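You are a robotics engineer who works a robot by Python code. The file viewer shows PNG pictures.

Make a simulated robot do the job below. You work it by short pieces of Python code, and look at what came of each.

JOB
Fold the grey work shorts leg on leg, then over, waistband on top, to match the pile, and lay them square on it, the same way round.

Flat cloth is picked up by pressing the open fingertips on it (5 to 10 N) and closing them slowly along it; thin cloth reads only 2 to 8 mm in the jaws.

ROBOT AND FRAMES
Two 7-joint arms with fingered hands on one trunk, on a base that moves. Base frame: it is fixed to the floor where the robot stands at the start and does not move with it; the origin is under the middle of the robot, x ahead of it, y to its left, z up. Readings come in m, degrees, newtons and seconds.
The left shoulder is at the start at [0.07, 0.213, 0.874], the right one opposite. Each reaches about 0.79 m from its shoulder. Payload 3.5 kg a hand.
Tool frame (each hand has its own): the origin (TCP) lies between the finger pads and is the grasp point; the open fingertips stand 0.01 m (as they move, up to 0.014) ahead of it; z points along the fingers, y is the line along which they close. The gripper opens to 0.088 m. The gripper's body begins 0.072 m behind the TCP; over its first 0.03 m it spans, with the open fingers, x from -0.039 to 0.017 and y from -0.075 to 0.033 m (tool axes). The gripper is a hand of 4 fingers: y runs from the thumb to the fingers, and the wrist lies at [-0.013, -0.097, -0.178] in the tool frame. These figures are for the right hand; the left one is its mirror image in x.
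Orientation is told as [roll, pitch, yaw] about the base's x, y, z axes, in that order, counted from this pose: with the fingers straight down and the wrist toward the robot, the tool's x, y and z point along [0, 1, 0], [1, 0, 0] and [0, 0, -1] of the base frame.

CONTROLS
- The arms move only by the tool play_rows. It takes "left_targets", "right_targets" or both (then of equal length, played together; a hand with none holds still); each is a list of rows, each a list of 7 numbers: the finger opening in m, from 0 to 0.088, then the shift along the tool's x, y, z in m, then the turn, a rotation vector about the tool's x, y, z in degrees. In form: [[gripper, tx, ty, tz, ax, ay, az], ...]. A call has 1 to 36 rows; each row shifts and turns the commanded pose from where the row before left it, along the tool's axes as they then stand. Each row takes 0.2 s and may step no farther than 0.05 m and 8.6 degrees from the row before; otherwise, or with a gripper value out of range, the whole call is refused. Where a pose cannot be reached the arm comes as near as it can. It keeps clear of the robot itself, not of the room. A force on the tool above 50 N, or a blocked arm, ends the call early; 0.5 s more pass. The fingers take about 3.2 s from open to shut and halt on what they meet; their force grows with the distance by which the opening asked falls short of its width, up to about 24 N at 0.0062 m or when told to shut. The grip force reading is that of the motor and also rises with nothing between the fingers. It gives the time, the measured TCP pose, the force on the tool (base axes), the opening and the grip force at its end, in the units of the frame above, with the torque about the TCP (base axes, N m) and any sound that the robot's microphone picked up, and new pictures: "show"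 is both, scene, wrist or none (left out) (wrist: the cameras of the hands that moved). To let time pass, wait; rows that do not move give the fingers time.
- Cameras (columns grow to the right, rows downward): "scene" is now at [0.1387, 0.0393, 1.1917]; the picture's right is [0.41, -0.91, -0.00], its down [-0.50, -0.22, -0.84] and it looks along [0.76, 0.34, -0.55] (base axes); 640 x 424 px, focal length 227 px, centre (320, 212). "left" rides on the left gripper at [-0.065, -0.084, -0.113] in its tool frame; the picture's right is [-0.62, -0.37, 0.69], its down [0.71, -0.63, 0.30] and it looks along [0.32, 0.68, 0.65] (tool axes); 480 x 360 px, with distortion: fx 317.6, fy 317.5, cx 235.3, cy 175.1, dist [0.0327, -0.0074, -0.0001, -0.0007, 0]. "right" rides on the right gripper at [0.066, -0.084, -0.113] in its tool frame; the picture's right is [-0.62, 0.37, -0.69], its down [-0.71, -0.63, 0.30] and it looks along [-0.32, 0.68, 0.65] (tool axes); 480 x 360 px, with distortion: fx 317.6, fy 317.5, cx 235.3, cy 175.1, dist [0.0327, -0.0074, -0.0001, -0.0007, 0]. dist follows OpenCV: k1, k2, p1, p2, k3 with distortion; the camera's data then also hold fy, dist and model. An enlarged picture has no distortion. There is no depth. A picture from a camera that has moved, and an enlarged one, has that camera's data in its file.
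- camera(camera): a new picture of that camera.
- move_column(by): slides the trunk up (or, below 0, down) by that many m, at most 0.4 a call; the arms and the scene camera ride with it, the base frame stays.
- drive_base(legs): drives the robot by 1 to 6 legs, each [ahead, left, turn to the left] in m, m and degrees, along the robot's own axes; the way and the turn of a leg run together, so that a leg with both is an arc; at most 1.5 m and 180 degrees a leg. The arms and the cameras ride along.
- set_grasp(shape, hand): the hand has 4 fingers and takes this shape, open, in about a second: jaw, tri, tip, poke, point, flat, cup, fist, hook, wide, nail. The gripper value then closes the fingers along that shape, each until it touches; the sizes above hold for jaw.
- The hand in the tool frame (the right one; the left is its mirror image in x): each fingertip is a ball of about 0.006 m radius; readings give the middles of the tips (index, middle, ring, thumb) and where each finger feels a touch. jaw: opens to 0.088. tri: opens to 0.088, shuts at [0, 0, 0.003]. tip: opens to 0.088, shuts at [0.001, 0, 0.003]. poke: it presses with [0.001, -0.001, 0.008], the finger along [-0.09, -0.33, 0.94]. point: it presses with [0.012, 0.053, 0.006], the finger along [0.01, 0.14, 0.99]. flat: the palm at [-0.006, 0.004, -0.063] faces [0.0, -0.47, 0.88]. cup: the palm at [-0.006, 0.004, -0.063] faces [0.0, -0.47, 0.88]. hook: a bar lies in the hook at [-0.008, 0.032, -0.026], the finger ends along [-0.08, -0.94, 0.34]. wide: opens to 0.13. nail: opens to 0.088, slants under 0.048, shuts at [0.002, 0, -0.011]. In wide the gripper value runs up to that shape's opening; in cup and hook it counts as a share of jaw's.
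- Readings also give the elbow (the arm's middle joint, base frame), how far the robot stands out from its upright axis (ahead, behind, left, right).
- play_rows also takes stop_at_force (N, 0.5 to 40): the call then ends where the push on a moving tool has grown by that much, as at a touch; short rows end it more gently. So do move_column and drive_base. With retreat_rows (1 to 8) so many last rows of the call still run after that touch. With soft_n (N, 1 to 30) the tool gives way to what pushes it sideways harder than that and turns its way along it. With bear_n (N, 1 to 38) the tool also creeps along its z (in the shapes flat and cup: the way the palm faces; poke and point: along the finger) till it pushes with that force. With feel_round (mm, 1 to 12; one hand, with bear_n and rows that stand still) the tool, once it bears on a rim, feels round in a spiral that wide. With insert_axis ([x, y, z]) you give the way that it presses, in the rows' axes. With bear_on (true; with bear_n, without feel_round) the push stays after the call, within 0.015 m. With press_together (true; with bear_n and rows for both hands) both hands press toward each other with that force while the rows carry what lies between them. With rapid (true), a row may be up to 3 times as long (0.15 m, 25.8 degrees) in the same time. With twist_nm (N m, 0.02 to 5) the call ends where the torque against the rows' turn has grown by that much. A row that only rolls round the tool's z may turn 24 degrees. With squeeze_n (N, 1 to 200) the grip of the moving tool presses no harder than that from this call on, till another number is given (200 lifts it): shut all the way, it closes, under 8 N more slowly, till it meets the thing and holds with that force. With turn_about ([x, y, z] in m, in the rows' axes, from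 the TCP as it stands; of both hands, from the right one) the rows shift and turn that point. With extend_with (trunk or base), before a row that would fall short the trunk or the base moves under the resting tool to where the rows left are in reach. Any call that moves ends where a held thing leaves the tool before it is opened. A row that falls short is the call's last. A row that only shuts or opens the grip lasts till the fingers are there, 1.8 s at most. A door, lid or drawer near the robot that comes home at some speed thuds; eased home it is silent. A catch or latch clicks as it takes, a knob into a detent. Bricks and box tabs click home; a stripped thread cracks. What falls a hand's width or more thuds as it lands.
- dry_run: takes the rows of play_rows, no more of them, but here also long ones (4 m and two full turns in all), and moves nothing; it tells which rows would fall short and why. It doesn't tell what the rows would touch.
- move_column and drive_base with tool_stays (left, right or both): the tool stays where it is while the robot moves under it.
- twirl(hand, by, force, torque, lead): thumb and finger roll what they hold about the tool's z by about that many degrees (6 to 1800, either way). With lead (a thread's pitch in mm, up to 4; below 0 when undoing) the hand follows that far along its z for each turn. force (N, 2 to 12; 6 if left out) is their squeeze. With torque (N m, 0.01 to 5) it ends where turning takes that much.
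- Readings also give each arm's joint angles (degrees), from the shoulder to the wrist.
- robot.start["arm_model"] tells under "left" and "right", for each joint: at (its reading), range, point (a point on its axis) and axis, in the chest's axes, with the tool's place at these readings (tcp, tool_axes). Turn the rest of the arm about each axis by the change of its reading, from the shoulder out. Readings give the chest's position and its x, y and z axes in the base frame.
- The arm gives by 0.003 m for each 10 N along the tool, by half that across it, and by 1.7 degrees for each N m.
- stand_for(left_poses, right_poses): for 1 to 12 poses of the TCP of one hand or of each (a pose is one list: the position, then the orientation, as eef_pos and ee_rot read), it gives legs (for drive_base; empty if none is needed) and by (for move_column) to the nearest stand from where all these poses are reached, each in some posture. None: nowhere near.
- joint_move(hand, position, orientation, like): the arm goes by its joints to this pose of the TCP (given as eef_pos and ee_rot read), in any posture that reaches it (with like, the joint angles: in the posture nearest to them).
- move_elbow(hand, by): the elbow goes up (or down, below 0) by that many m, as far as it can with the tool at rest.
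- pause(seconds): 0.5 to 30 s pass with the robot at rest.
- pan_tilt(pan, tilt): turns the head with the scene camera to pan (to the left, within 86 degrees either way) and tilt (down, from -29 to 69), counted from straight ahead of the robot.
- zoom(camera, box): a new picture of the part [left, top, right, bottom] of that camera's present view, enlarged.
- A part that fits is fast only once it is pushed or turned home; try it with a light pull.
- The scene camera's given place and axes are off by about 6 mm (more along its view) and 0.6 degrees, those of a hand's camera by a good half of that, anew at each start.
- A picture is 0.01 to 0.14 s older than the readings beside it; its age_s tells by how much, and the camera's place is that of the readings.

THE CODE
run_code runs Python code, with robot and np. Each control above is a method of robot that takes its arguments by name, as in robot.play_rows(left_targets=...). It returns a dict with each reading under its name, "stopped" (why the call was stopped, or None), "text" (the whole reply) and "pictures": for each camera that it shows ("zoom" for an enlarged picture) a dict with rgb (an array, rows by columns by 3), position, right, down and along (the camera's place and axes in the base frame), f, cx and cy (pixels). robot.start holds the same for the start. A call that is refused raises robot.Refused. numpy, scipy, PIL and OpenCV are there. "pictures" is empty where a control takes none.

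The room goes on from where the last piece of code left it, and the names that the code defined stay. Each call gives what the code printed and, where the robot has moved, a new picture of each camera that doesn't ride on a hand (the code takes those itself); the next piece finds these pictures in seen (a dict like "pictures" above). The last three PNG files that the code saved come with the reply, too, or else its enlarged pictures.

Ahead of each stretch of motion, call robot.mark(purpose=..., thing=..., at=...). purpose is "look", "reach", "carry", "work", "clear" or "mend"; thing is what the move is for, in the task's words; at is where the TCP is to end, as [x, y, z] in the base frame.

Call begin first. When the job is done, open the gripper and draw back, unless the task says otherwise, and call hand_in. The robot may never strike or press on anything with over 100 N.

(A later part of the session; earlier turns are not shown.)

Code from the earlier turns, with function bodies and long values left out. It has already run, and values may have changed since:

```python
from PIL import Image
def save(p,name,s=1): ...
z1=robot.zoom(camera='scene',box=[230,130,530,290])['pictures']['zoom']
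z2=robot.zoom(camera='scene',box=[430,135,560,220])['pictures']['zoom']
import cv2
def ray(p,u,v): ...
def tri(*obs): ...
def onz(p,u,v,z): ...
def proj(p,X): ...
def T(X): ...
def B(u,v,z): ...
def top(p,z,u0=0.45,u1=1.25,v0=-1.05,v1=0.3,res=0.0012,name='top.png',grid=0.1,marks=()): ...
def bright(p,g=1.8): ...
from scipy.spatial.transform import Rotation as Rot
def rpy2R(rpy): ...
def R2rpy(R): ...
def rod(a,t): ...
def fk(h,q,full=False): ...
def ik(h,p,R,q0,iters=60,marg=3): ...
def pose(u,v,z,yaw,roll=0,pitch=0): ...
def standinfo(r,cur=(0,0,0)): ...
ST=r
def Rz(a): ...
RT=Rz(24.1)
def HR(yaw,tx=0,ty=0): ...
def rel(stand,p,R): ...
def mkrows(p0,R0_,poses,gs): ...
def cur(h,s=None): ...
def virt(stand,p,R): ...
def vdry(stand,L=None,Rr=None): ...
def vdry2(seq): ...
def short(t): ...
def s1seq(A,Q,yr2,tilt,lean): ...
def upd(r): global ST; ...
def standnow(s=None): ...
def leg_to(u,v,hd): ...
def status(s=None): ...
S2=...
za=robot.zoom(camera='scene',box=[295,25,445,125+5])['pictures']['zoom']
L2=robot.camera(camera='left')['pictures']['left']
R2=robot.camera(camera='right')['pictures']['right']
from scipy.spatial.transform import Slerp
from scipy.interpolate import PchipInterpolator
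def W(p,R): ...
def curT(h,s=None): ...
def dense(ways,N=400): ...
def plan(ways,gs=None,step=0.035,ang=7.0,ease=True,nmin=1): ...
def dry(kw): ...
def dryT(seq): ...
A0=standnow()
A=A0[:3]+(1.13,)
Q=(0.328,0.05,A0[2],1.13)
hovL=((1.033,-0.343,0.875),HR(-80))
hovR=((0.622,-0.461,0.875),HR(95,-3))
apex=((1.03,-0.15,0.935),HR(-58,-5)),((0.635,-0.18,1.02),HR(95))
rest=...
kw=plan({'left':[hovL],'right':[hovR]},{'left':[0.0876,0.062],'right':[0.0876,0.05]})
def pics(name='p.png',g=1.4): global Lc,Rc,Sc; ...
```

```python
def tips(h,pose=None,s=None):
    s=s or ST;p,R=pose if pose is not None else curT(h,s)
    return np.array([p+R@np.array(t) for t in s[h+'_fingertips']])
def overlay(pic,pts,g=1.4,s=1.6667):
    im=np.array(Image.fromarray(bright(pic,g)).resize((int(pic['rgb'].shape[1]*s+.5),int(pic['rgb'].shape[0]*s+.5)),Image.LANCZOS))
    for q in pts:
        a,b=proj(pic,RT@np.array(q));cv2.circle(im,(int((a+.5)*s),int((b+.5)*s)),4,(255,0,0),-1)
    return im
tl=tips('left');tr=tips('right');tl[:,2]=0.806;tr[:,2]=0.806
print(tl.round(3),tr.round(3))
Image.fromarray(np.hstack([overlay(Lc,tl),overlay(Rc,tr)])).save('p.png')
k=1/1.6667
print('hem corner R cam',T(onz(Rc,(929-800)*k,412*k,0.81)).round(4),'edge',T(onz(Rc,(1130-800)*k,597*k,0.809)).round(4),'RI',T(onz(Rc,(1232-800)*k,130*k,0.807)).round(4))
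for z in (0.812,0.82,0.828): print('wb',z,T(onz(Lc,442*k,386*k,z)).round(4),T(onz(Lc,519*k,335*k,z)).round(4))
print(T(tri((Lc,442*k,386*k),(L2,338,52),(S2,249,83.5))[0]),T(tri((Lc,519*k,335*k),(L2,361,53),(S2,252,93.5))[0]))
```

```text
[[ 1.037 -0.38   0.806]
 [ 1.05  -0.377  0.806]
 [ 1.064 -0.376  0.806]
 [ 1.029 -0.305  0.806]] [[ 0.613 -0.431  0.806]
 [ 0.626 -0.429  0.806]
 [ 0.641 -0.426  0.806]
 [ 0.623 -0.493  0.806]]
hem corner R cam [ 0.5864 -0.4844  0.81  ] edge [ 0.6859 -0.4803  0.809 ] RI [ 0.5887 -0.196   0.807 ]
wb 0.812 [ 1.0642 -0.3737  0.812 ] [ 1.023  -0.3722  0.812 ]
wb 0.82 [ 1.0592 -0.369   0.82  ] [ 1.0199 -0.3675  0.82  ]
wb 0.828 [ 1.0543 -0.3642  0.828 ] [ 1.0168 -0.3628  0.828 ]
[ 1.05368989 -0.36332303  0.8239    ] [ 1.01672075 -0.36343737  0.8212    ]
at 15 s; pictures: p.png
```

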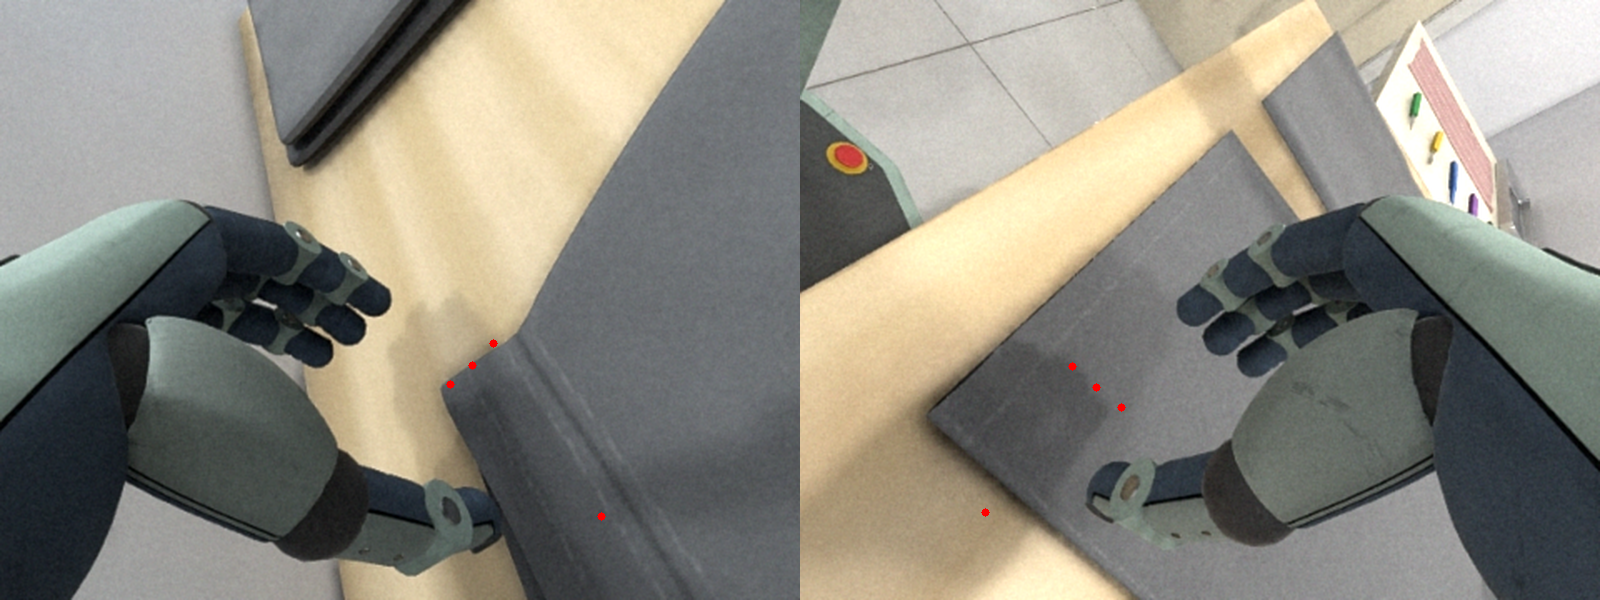

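```python
kw=plan({'left':[((1.028,-0.347,0.825),HR(-80))],'right':[((0.621,-0.462,0.825),HR(95,-3))]},{'left':0.062,'right':0.05},step=0.02)
print(dry(kw))
upd(robot.play_rows(**kw,show='none'));status()
upd(robot.play_rows(left_targets=[[0.062,0,0,0,0,0,0]]*6,right_targets=[[0.05,0,0,0,0,0,0]]*6,bear_n=6,show='none'));status();print(ST['text'])
pics()
```

```text
every row is in reach
t 16.2 stopped None stand (np.float64(0.3282), np.float64(-0.303), -20.3, 1.1296)
left tcp [ 1.0282 -0.3479  0.8259] rpy [  0.   -0.2 -80. ] F [0.2 0.  0.4] w 0.0614 gf 0.1 elb [ 0.756 -0.165  1.071] q [83.7, 13.9, 16.7, 15.7, -36.1, -52.6, -44.7]
right tcp [ 0.6219 -0.4618  0.8257] rpy [-0.  -2.8 95.1] F [-0.  -0.1  0.1] w 0.0506 gf 0.0 elb [ 0.536 -0.691  1.245] q [119.2, 18.5, 26.0, 119.2, -5.0, -20.8, -111.9]
t 17.7 stopped None stand (np.float64(0.3282), np.float64(-0.303), -20.3, 1.1296)
left tcp [ 1.0281 -0.348   0.8134] rpy [  0.1  -0.1 -79.9] F [ 0.3 -0.   3.9] w 0.0612 gf 0.1 elb [ 0.753 -0.167  1.063] q [82.0, 13.5, 20.0, 15.0, -31.4, -53.4, -49.7]
right tcp [ 0.6211 -0.4606  0.8141] rpy [-0.1 -3.1 94.8] F [0.  0.  0.8] w 0.0506 gf 0.0 elb [ 0.541 -0.691  1.235] q [116.9, 18.1, 25.6, 118.2, -5.6, -19.7, -112.8]
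time_s: 17.7
left_eef_pos: [1.0806, 0.1021, 0.8134]
left_ee_rot: [0.1, -0.1, -55.8]
left_wrist_force: [0.3, 0.1, 3.9]
left_mean force: [0.14, 0.06, 1.0]
left_moment: [0.14, 0.11, -0.02]
left_gripper_width: 0.0612
left_finger_force: 0.1
left_shape: jaw
left_fingertips: [[-0.0043, 0.0372, 0.0025], [0.0089, 0.0371, 0.0031], [0.0225, 0.038, -0.0001], [0.0002, -0.0379, 0.0019]]
left_joint angles: [82.0, 13.5, 20.0, 15.0, -31.4, -53.4, -49.7]
left_elbow: [0.756, 0.1551, 1.063]
right_eef_pos: [0.755, -0.1668, 0.8141]
right_ee_rot: [-0.1, -3.1, 118.9]
right_wrist_force: [0.0, 0.0, 0.8]
right_mean force: [0.07, -0.08, 0.24]
right_moment: [-0.02, -0.02, -0.01]
right_gripper_width: 0.0506
right_finger_force: 0.0
right_shape: jaw
right_fingertips: [[0.0047, 0.0305, 0.0038], [-0.0088, 0.031, 0.0031], [-0.0236, 0.0326, -0.0003], [0.0005, -0.0318, 0.0038]]
right_touch: [-, -, -, [0.0028, -0.0358, 0.0094]]
right_joint angles: [116.9, 18.1, 25.6, 118.2, -5.6, -19.7, -112.8]
right_elbow: [0.776, -0.41, 1.2351]
left joints allow a turn about the tool's z of: [0.0, 0.0]
right joints allow a turn about the tool's z of: [80.0, -80.0]
trunk travel left (down, up): [-0.694, 0.146]
robot x, y, heading: [0.4233, -0.1426, 3.8]
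stands out: [0.73, 0.26, 0.37, 0.36]
chest position: [0.4259, -0.1399, 1.1296]
chest axes: [[0.9979, 0.0652, -0.0033], [-0.0652, 0.9979, 0.0], [0.0033, 0.0002, 1.0]]
head pan, tilt: [0.1, 64.1]
at 18 s; pictures: scene, p.png, s.png
```

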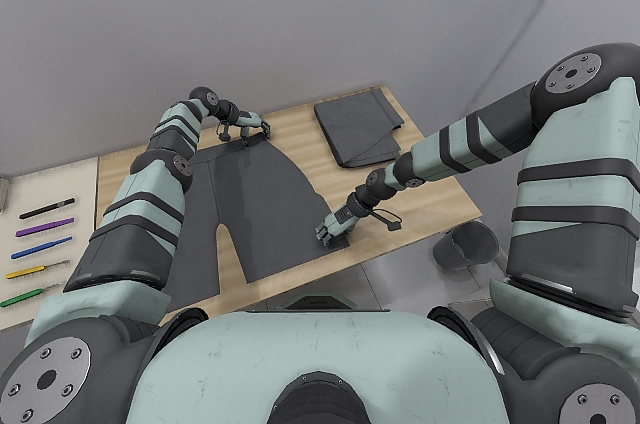

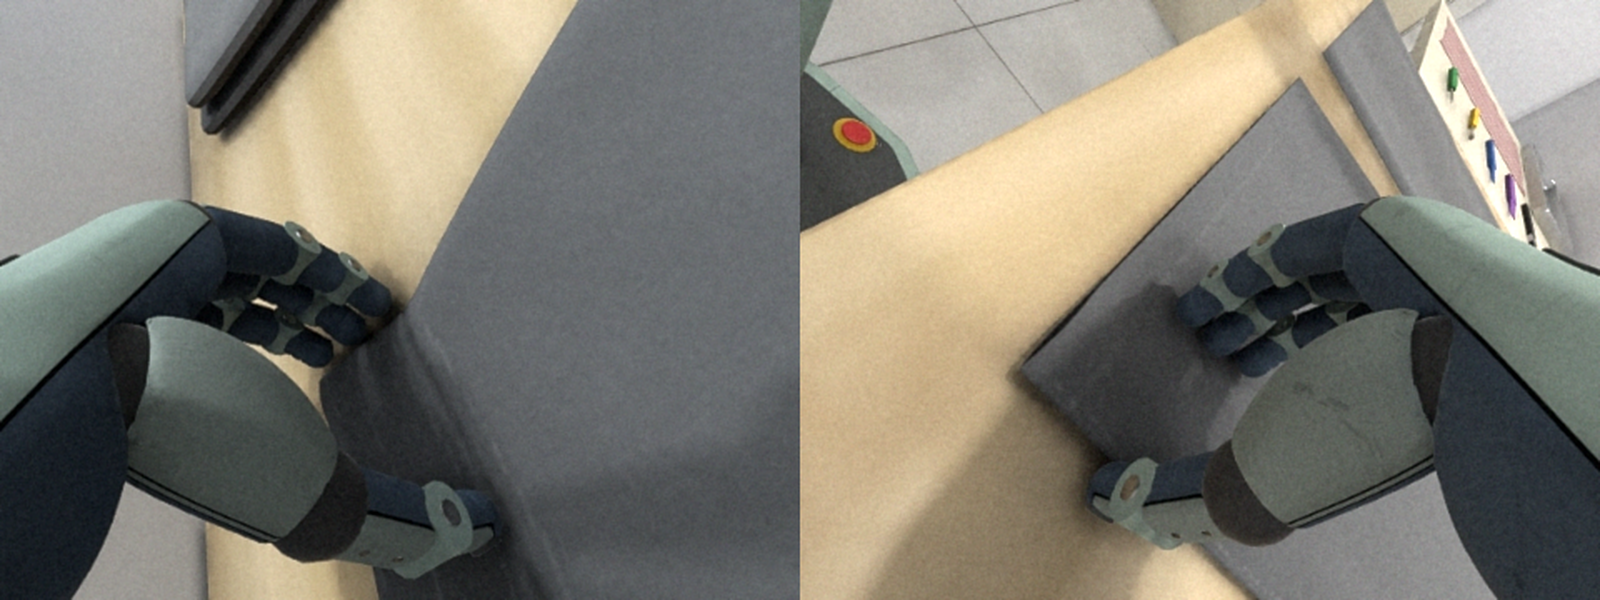

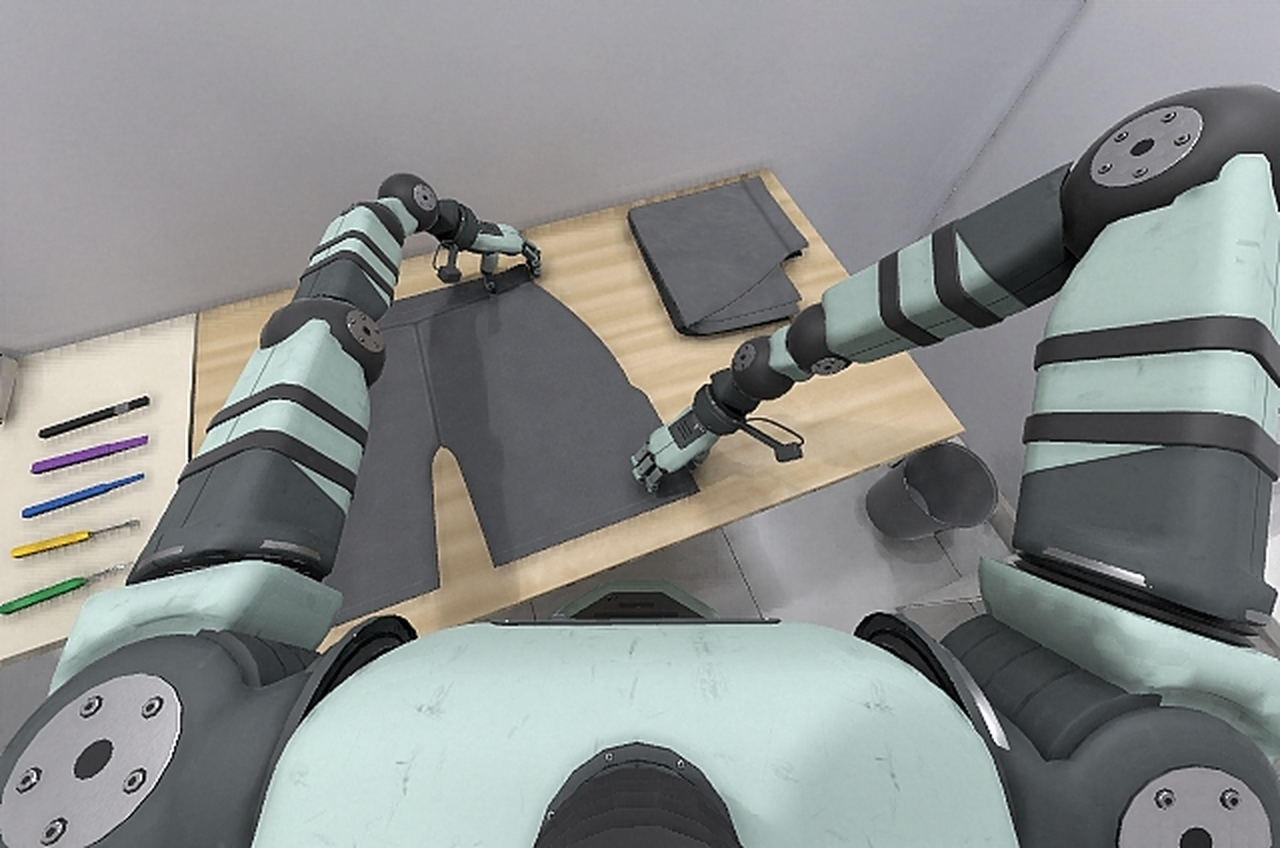

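```python
def closerows(g0,sgn,n=10,pre=4,post=3,gend=0.014,last=0.003,frac=1.0):
    rows=[[g0,0,0,0,0,0,0]]*pre
    d=(g0-gend)/n
    rows=rows+[[g0-d*(i+1),0,sgn*d/2*frac,0,0,0,0] for i in range(n)]
    rows=rows+[[0,0,sgn*last*frac,0,0,0,0]]+[[0,0,0,0,0,0,0]]*post
    return rows
robot.mark(purpose='work',thing='grey work shorts: pinch the right side seam',at=list(B(0.621,-0.44,0.814)))
upd(robot.play_rows(left_targets=closerows(0.062,-1),right_targets=closerows(0.05,1),bear_n=6,show='none'));status()
print({k:v for k,v in ST.items() if 'touch' in k or 'tips' in k})
pics()
```

```text
t 21.8 stopped None stand (np.float64(0.3282), np.float64(-0.303), -20.3, 1.1297)
left tcp [ 1.0231 -0.3226  0.8122] rpy [  0.2  -0.3 -80.1] F [-0.2 -1.9  6.6] w 0.0131 gf 24.5 elb [ 0.758 -0.148  1.07 ] q [83.6, 16.6, 10.6, 18.3, -43.6, -47.6, -40.8]
right tcp [ 0.6201 -0.4395  0.8129] rpy [-0.2 -3.3 94.8] F [ 0.8 -0.8  8.4] w 0.0088 gf 23.7 elb [ 0.55  -0.681  1.232] q [115.8, 15.7, 27.8, 118.6, -5.8, -17.0, -110.6]
{'left_fingertips': [[-0.0044, 0.0139, 0.0031], [0.009, 0.013, 0.0018], [0.0229, 0.0109, 0.0009], [-0.0006, 0.0002, -0.0025]], 'right_fingertips': [[0.0073, 0.0103, 0.0032], [-0.0088, 0.0106, 0.0025], [-0.023, 0.0081, -0.0013], [0.0021, -0.0019, 0.0]]}
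at 22 s; pictures: scene, p.png, s.png
```

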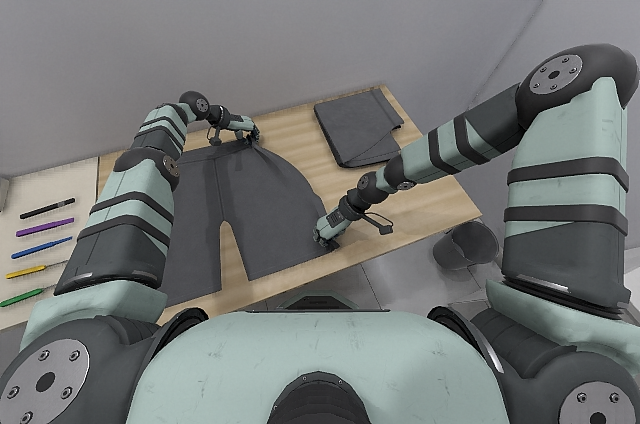

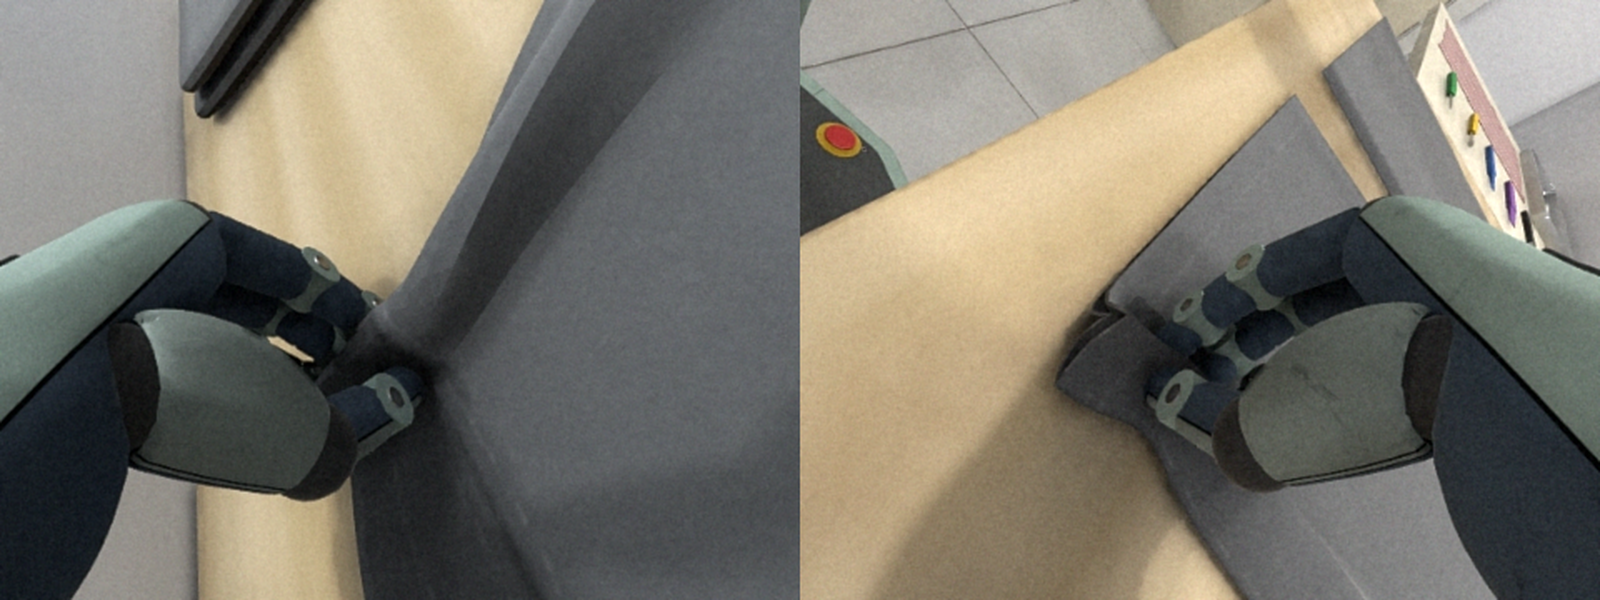

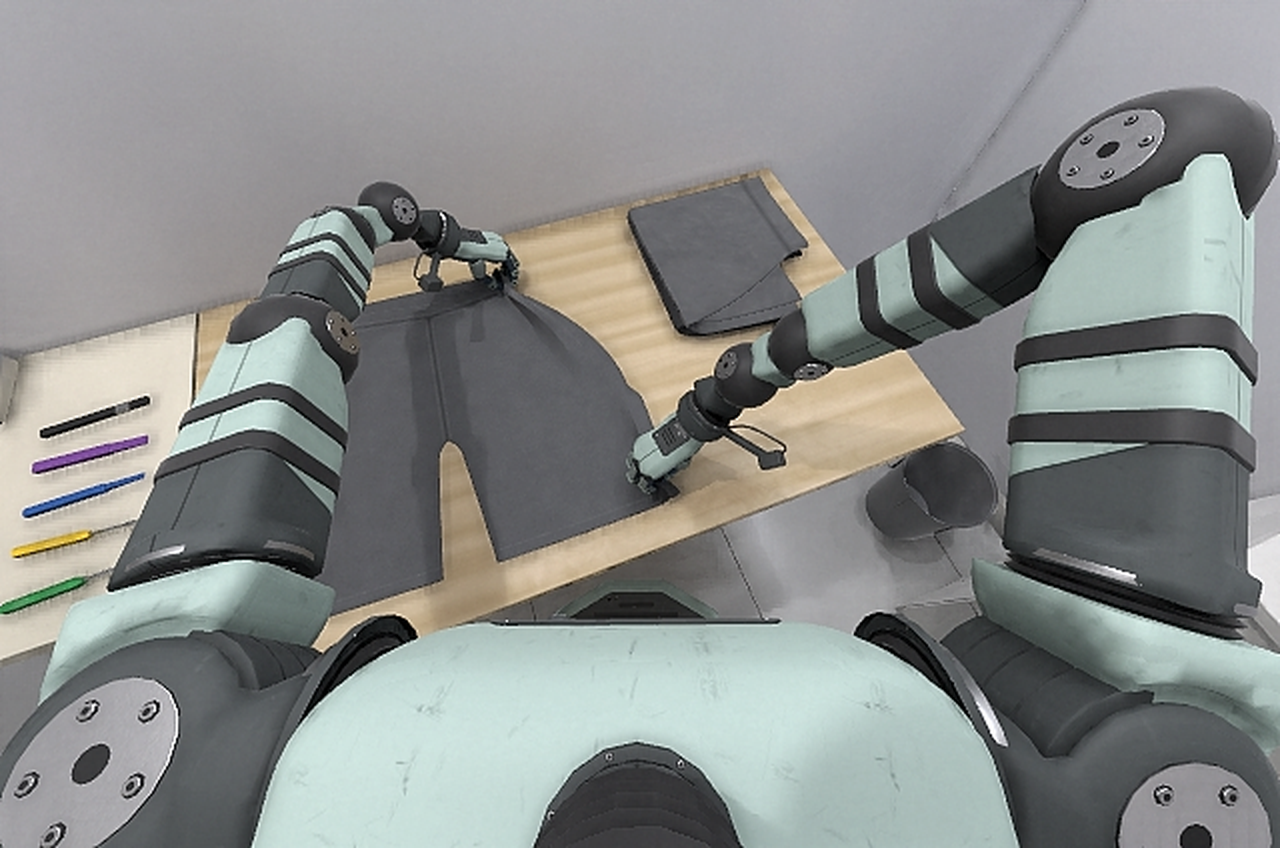

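```python
zb=robot.zoom(camera='scene',box=[130,125,410,310])['pictures']['zoom']
zb['rgb']=bright(zb,1.5)
top(zb,0.806,u0=0.5,u1=1.15,v0=-0.6,v1=0.1,res=0.0008,grid=0.05)
for n,(a,b) in dict(crotch=(451,441),RI=(499,561),LI=(443,579),wc=(430,318)).items(): print(n,T(onz(Sc,a/2-.25,b/2-.25,0.806)).round(4))
for n,(a,b) in dict(crotch=(443,446),RI=(495,567),LI=(440,586),wc=(421,322)).items(): print('before',n,T(onz(Sc,a/2-.25,b/2-.25,0.806)).round(4))
```

```text
crotch [ 0.7799 -0.1766  0.806 ]
RI [ 0.5911 -0.2047  0.806 ]
LI [ 0.5939 -0.1339  0.806 ]
wc [ 1.0136 -0.1831  0.806 ]
before crotch [ 0.776  -0.1645  0.806 ]
before RI [ 0.5856 -0.1983  0.806 ]
before LI [ 0.5868 -0.1289  0.806 ]
before wc [ 1.0104 -0.1679  0.806 ]
at 22 s; pictures: top.png
```

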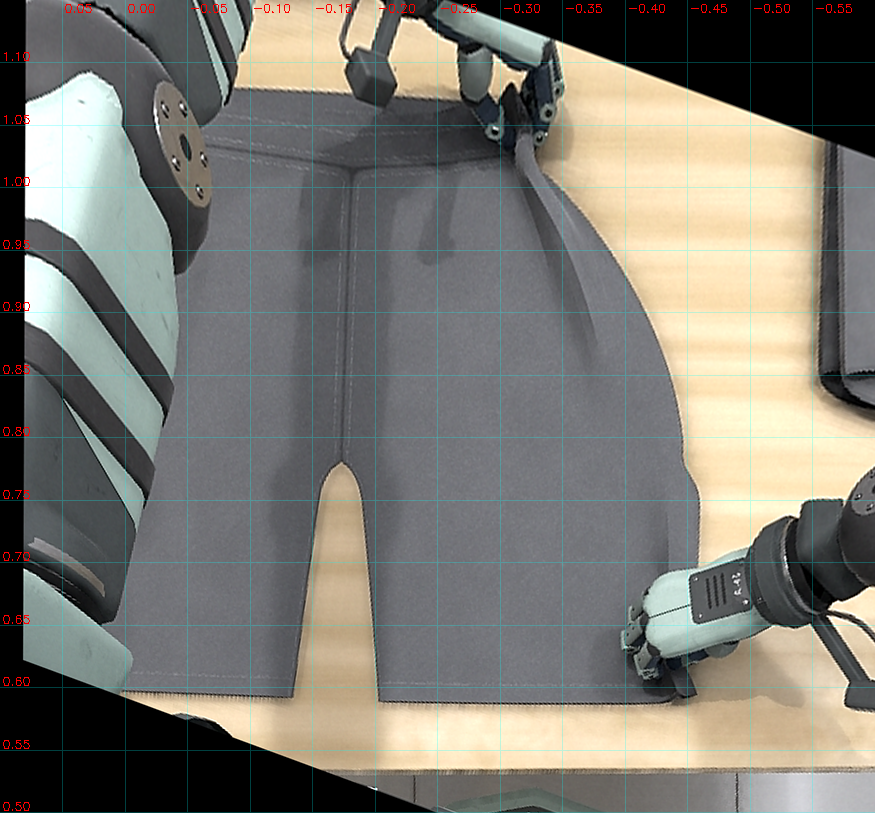

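```python
def arcpt(phi,L,c,p=1.4,hs=0.9):
    a=np.radians(phi);k=(abs(np.cos(a))**p+abs(np.sin(a))**p)**(-1/p)
    return c-L*np.cos(a)*k,hs*L*np.sin(a)*k
pl,Rl=curT('left');pr,Rr_=curT('right')
wl=[];wr=[]
for phi,yl in [(12,-79),(35,-73),(62,-66)]:
    v,h=arcpt(phi,0.140,-0.1825);wl.append(((pl[0]+0.004*phi/90,v,0.813+h+0.003),HR(yl,-phi/18)))
    v,h=arcpt(phi,0.268,-0.171,hs=0.86);wr.append(((pr[0]+0.012*phi/90,v,0.813+h),HR(95,-3+phi/30)))
apex=((1.027,-0.165,0.935),HR(-58,-5)),((0.632,-0.18,1.033),HR(95))
wl.append(apex[0]);wr.append(apex[1])
for a_,b_ in zip(wl,wr): print(np.round(a_[0],3),np.round(b_[0],3),np.linalg.norm(np.array(a_[0])-b_[0]).round(3))
print(np.linalg.norm(pl-pr))
A=standnow();Q=(A[0],0.04,A[2],A[3])
seq=[(A,a_,b_) for a_,b_ in zip(wl,wr)]+[(Q,)+apex,
     (Q,((1.03,-0.1,0.89),HR(-68,-10)),((0.634,-0.01,0.945),HR(90,7))),
     (Q,((1.031,-0.045,0.83),HR(-80,-20)),((0.635,0.09,0.83),HR(88,12))),
     (Q,((1.031,0.02,0.86),HR(-80,-20)),((0.635,0.15,0.85),HR(88,10)))]
print(dryT(seq))
kw=plan({'left':wl,'right':wr},{'left':0,'right':0},step=0.022);print(len(kw['left_targets']),dry(kw))
```

```text
[ 1.024 -0.312  0.841] [ 0.622 -0.419  0.858] 0.416
[ 1.025 -0.282  0.879] [ 0.625 -0.362  0.928] 0.411
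[ 1.026 -0.241  0.914] [ 0.628 -0.282  0.993] 0.407
[ 1.027 -0.165  0.935] [ 0.632 -0.18   1.033] 0.407
0.4196048021650849
every row is in reach
19 every row is in reach
at 22 s; pictures: scene
```

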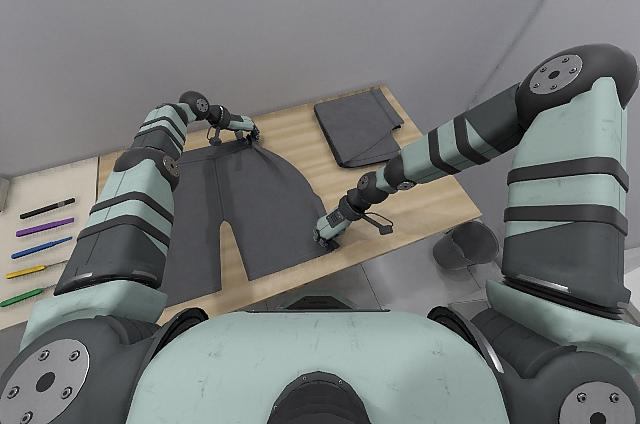

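```python
robot.mark(purpose='work',thing='grey work shorts: fold leg on leg',at=list(B(0.635,0.09,0.83)))
upd(robot.play_rows(**kw,show='none'));status()
pics()
```

```text
t 26.9 stopped None stand (np.float64(0.3282), np.float64(-0.303), -20.3, 1.1301)
left tcp [ 1.0236 -0.1639  0.9337] rpy [ -0.1  -4.6 -57.9] F [-0.6 -0.1 -0.2] w 0.0091 gf 23.8 elb [ 0.747 -0.106  1.229] q [115.9, 19.3, -38.4, 58.6, -67.1, -13.0, -22.6]
right tcp [ 0.6318 -0.1789  1.029 ] rpy [ 0.3  0.1 95.1] F [ 0.1 -0.  -0.2] w 0.0038 gf 24.1 elb [ 0.528 -0.509  1.341] q [140.1, -11.8, 68.7, 100.6, 2.7, -30.1, -58.9]
at 27 s; pictures: scene, p.png, s.png
```

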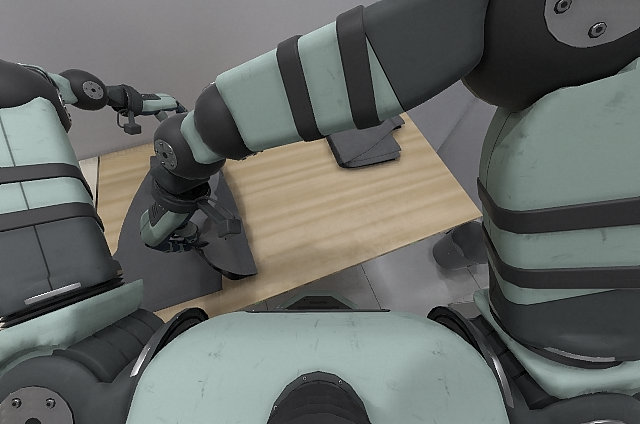

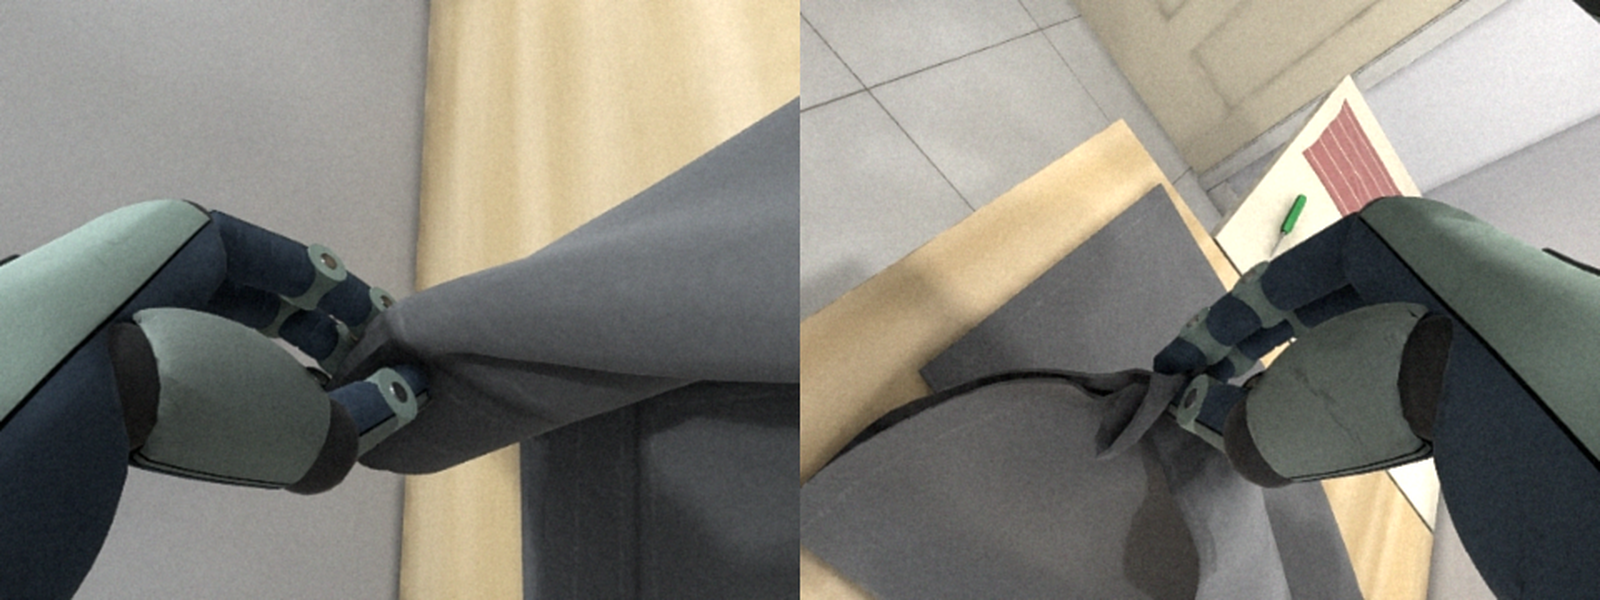

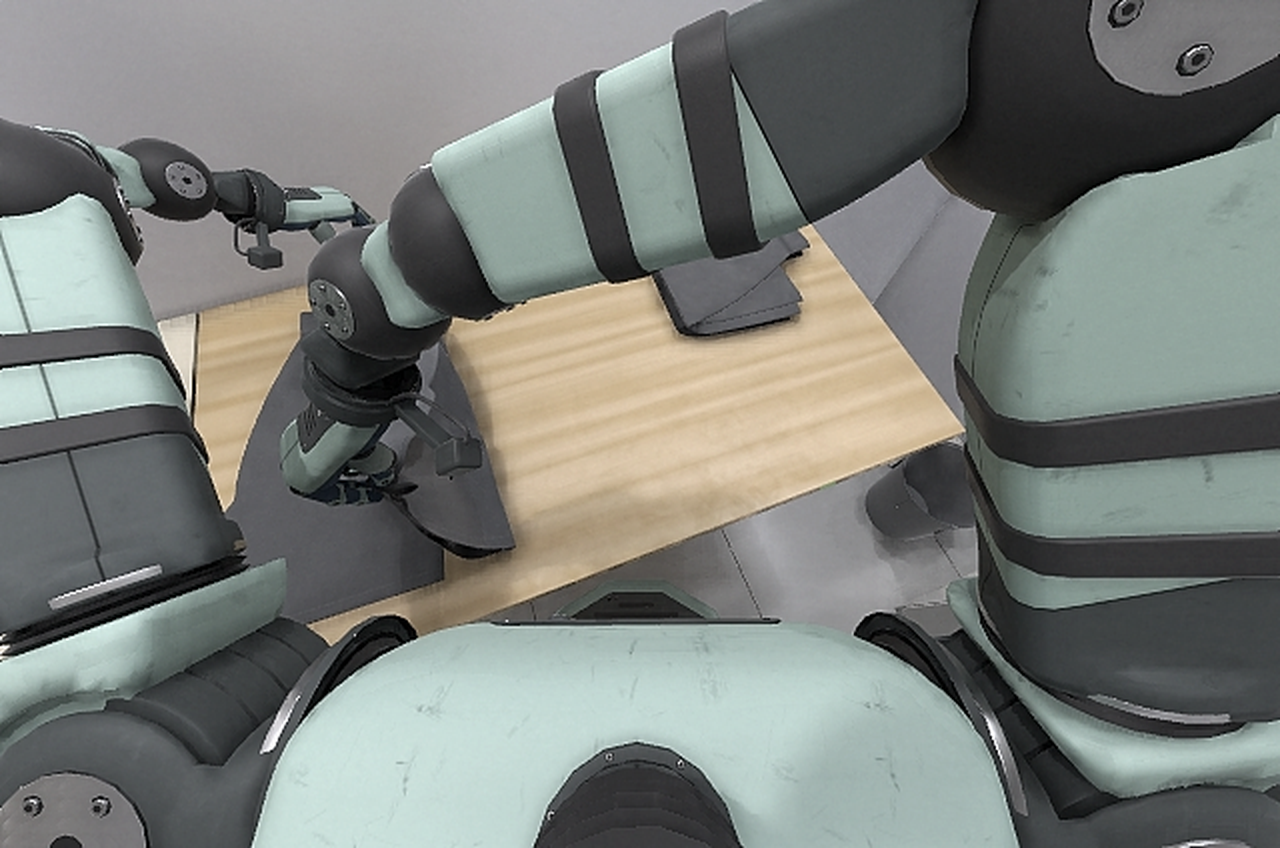

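```python
print('RI',T(onz(Sc,513/2,548/2,0.808)).round(3),'LI',T(onz(Sc,443/2,579/2,0.806)).round(3),'WL',T(onz(Sc,302/2,313/2,0.82)).round(3))
k=1/1.6667
print('LO',T(onz(Rc,(1162-800)*k,183*k,0.808)).round(3),'LI',T(onz(Rc,(919-800)*k,370*k,0.806)).round(3))
lg=leg_to(0.326,0.04,standnow()[2]);print(lg)
upd(robot.drive_base(legs=[lg],tool_stays='both'));status();print(ST['text'][:200])
pics()
```

```text
RI [ 0.601 -0.225  0.808] LI [ 0.594 -0.133  0.806] WL [1.081 0.006 0.82 ]
LO [0.61  0.157 0.808] LI [ 0.596 -0.136  0.806]
[-0.12104433671043632, 0.32095681121512376, 8.881784197001252e-16]
t 35.1 stopped None stand (np.float64(0.3211), np.float64(0.0413), -20.2, 1.1304)
left tcp [ 1.0237 -0.1638  0.9339] rpy [  0.   -4.8 -57.8] F [-0.5  0.1 -0.2] w 0.0091 gf 24.3 elb [0.732 0.092 1.136] q [96.6, -5.9, -7.4, 17.6, -33.9, -34.5, 0.8]
right tcp [ 0.6299 -0.1792  1.0289] rpy [-0.   0.1 95.4] F [ 0.4 -0.2 -0.4] w 0.0038 gf 23.7 elb [ 0.404 -0.364  1.347] q [151.7, 31.7, 30.1, 118.3, 5.2, -53.2, -100.9]
time_s: 35.1
left_eef_pos: [1.0014, 0.2685, 0.9339]
left_ee_rot: [0.0, -4.8, -33.7]
left_wrist_force: [-0.5, -0.1, -0.2]
left_moment: [-0.02, 0.01, -0.04]
left_gripper_width: 0.0091
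left_finger_force:
at 36 s; pictures: scene, p.png, s.png
```

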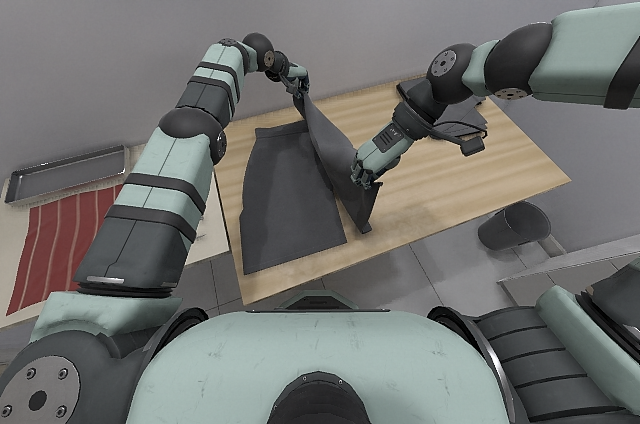

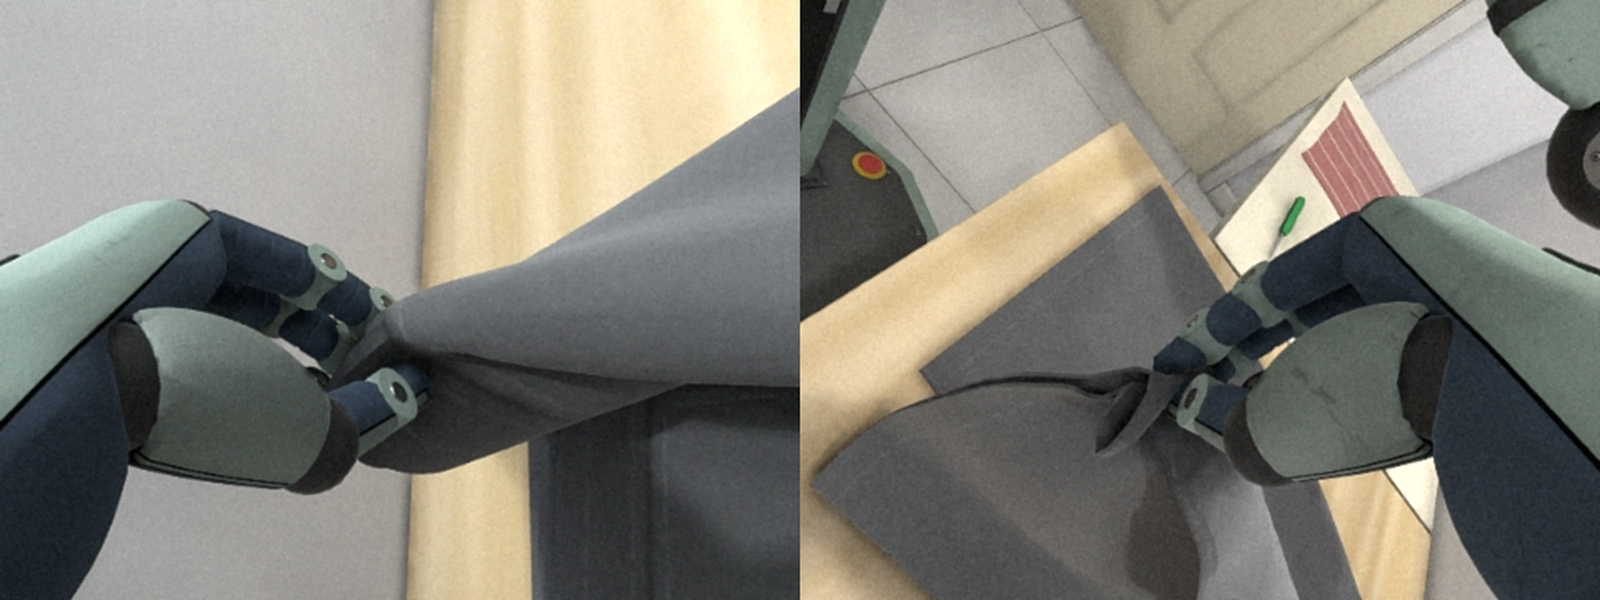

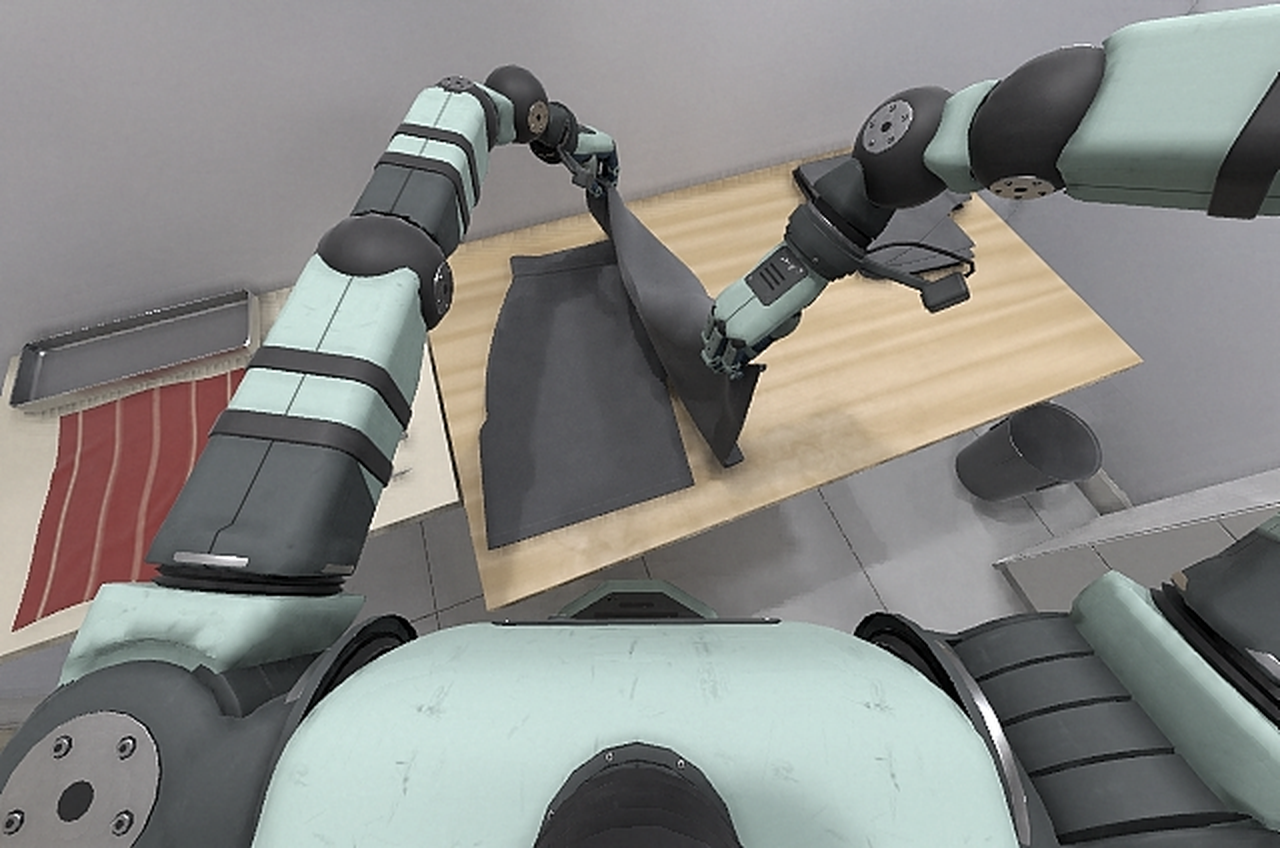

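```python
for n,(a,b,z) in dict(LO=(489,548,.808),LI=(694,484,.806),WL=(511,257,.82),WLs=(513,277,.815),crotch=(668,385,.806),RI=(743,459,.808),hip=(481,432,.806)).items(): print(n,T(onz(Sc,a/2-.25,b/2-.25,z)).round(3))
wl=[((1.026,-0.115,0.912),HR(-64,-9)),((1.029,-0.075,0.878),HR(-73,-14)),((1.031,-0.053,0.845),HR(-80,-18))]
wr=[((0.632,-0.06,1.0),HR(92,3)),((0.633,0.025,0.935),HR(90,7)),((0.634,0.08,0.86),HR(88,11))]
kw=plan({'left':wl,'right':wr},{'left':0,'right':0},step=0.022);print(len(kw['left_targets']));t=dry(kw);print(t)
if t.startswith('every'):
    upd(robot.play_rows(**kw,show='none'));status()
    pics()
```

```text
LO [0.608 0.147 0.808]
LI [ 0.597 -0.136  0.806]
WL [1.083 0.005 0.82 ]
WLs [1.042 0.012 0.815]
crotch [ 0.757 -0.16   0.806]
RI [ 0.607 -0.215  0.808]
hip [0.776 0.124 0.806]
17
every row is in reach
t 40.6 stopped None stand (np.float64(0.3211), np.float64(0.0411), -20.2, 1.1295)
left tcp [ 1.0308 -0.0516  0.8448] rpy [ -0.1 -17.9 -79.7] F [-0.1 -0.3  0.1] w 0.0089 gf 24.2 elb [0.748 0.178 1.053] q [79.4, 15.0, 36.3, 15.4, -34.4, -49.5, -55.0]
right tcp [0.6348 0.0808 0.859 ] rpy [-0.1 10.8 88.2] F [ 0.5 -0.7  0. ] w 0.0037 gf 23.9 elb [ 0.578 -0.17   1.27 ] q [123.5, -15.3, 55.2, 109.0, 13.5, -10.0, -69.9]
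at 41 s; pictures: scene, p.png, s.png
```

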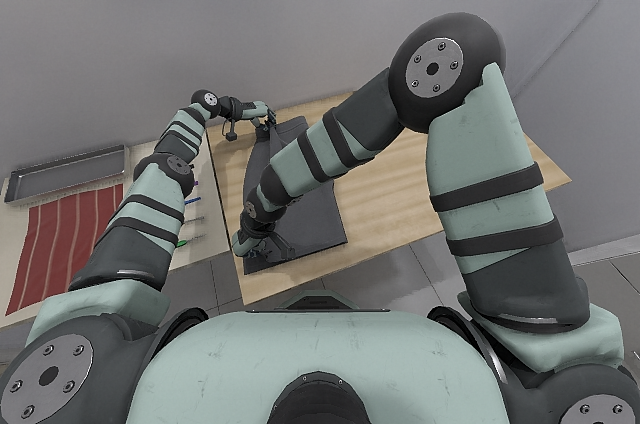

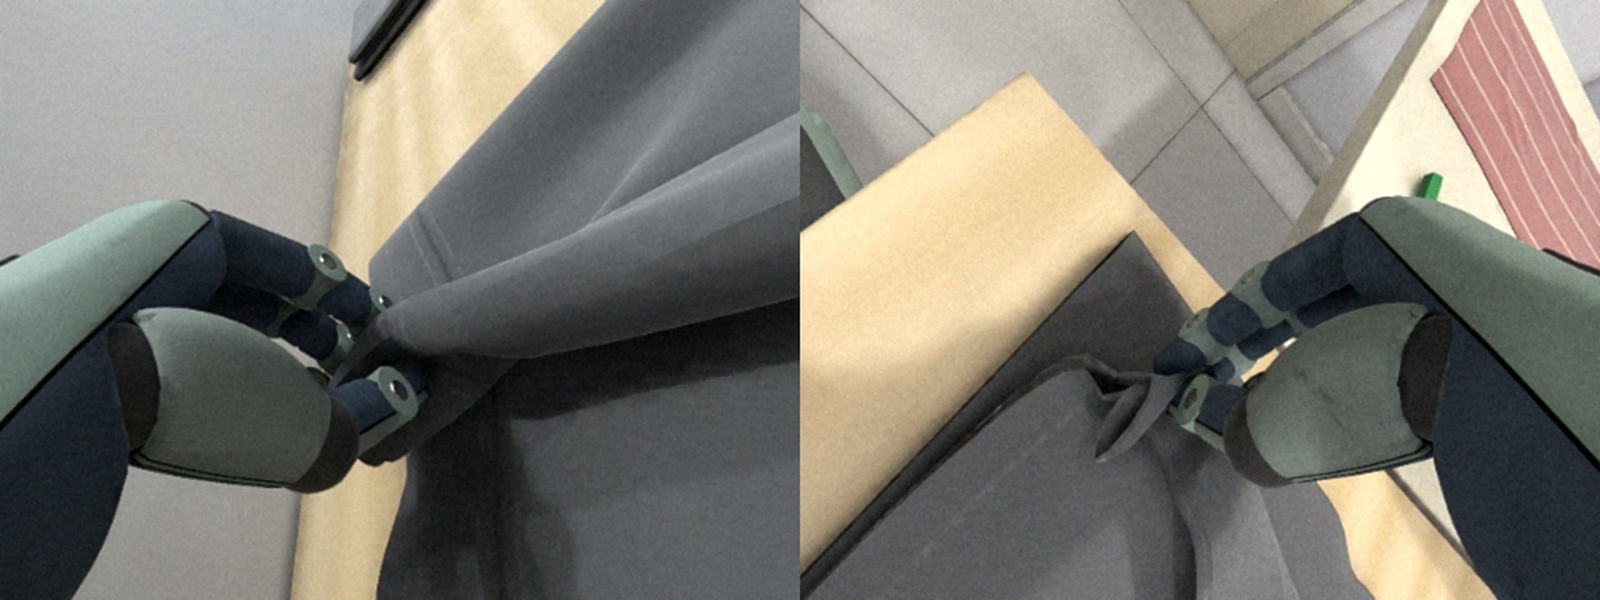

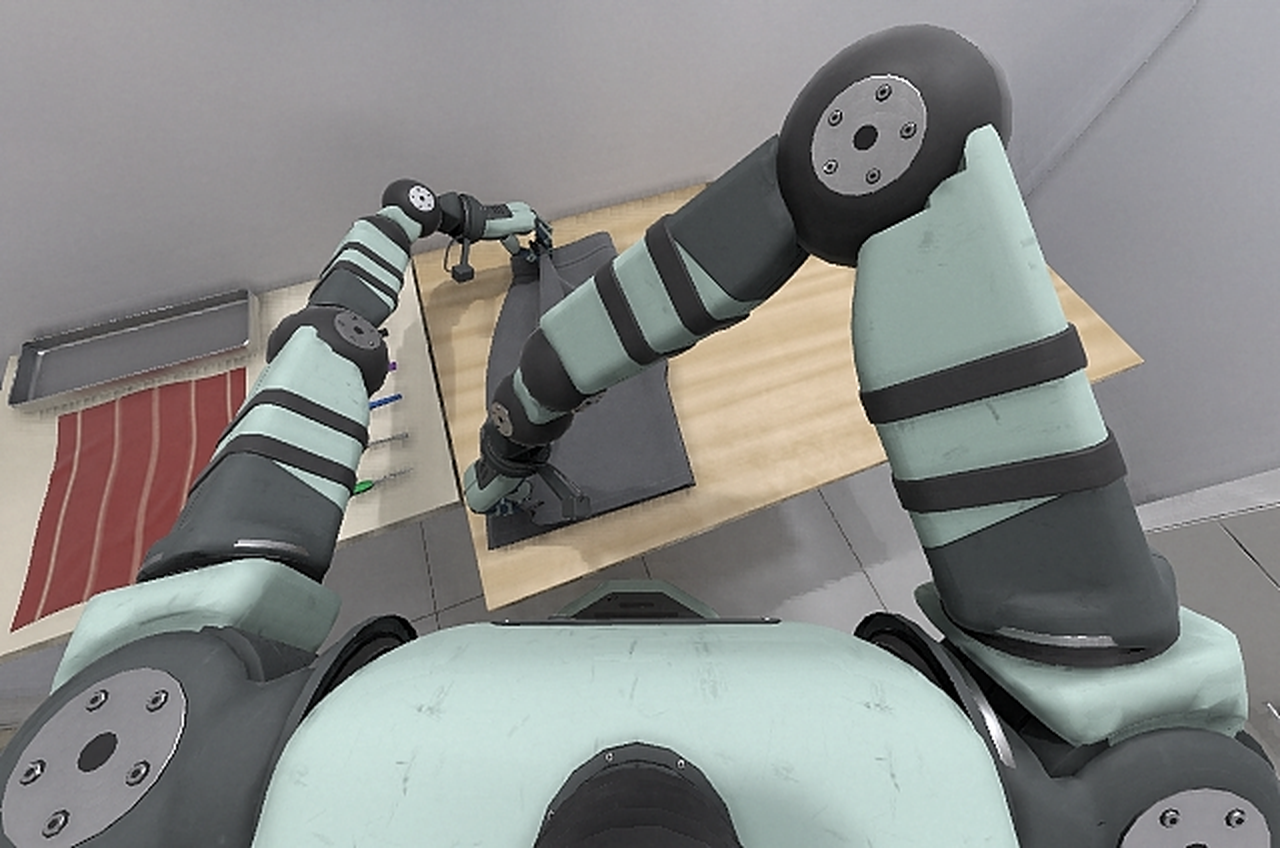

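```python
a=robot.zoom(camera='scene',box=[230,190,370,283])['pictures']['zoom']
b=robot.zoom(camera='scene',box=[230,90,330,156])['pictures']['zoom']
Image.fromarray(bright(a,1.9)).resize((1280,848),Image.LANCZOS).save('a.png')
Image.fromarray(bright(b,1.9)).resize((1280,848),Image.LANCZOS).save('b.png')
print({k:v for k,v in ST.items() if 'tips' in k})
```

```text
{'left_fingertips': [[-0.0075, 0.0128, 0.003], [0.0098, 0.012, 0.0028], [0.0224, 0.0082, -0.0002], [-0.0029, -0.0001, -0.001]], 'right_fingertips': [[0.0029, 0.0079, 0.0034], [-0.009, 0.0103, 0.0037], [-0.0225, 0.0055, 0.0012], [-0.006, 0.0009, -0.0012]]}
at 41 s; pictures: a.png, b.png
```

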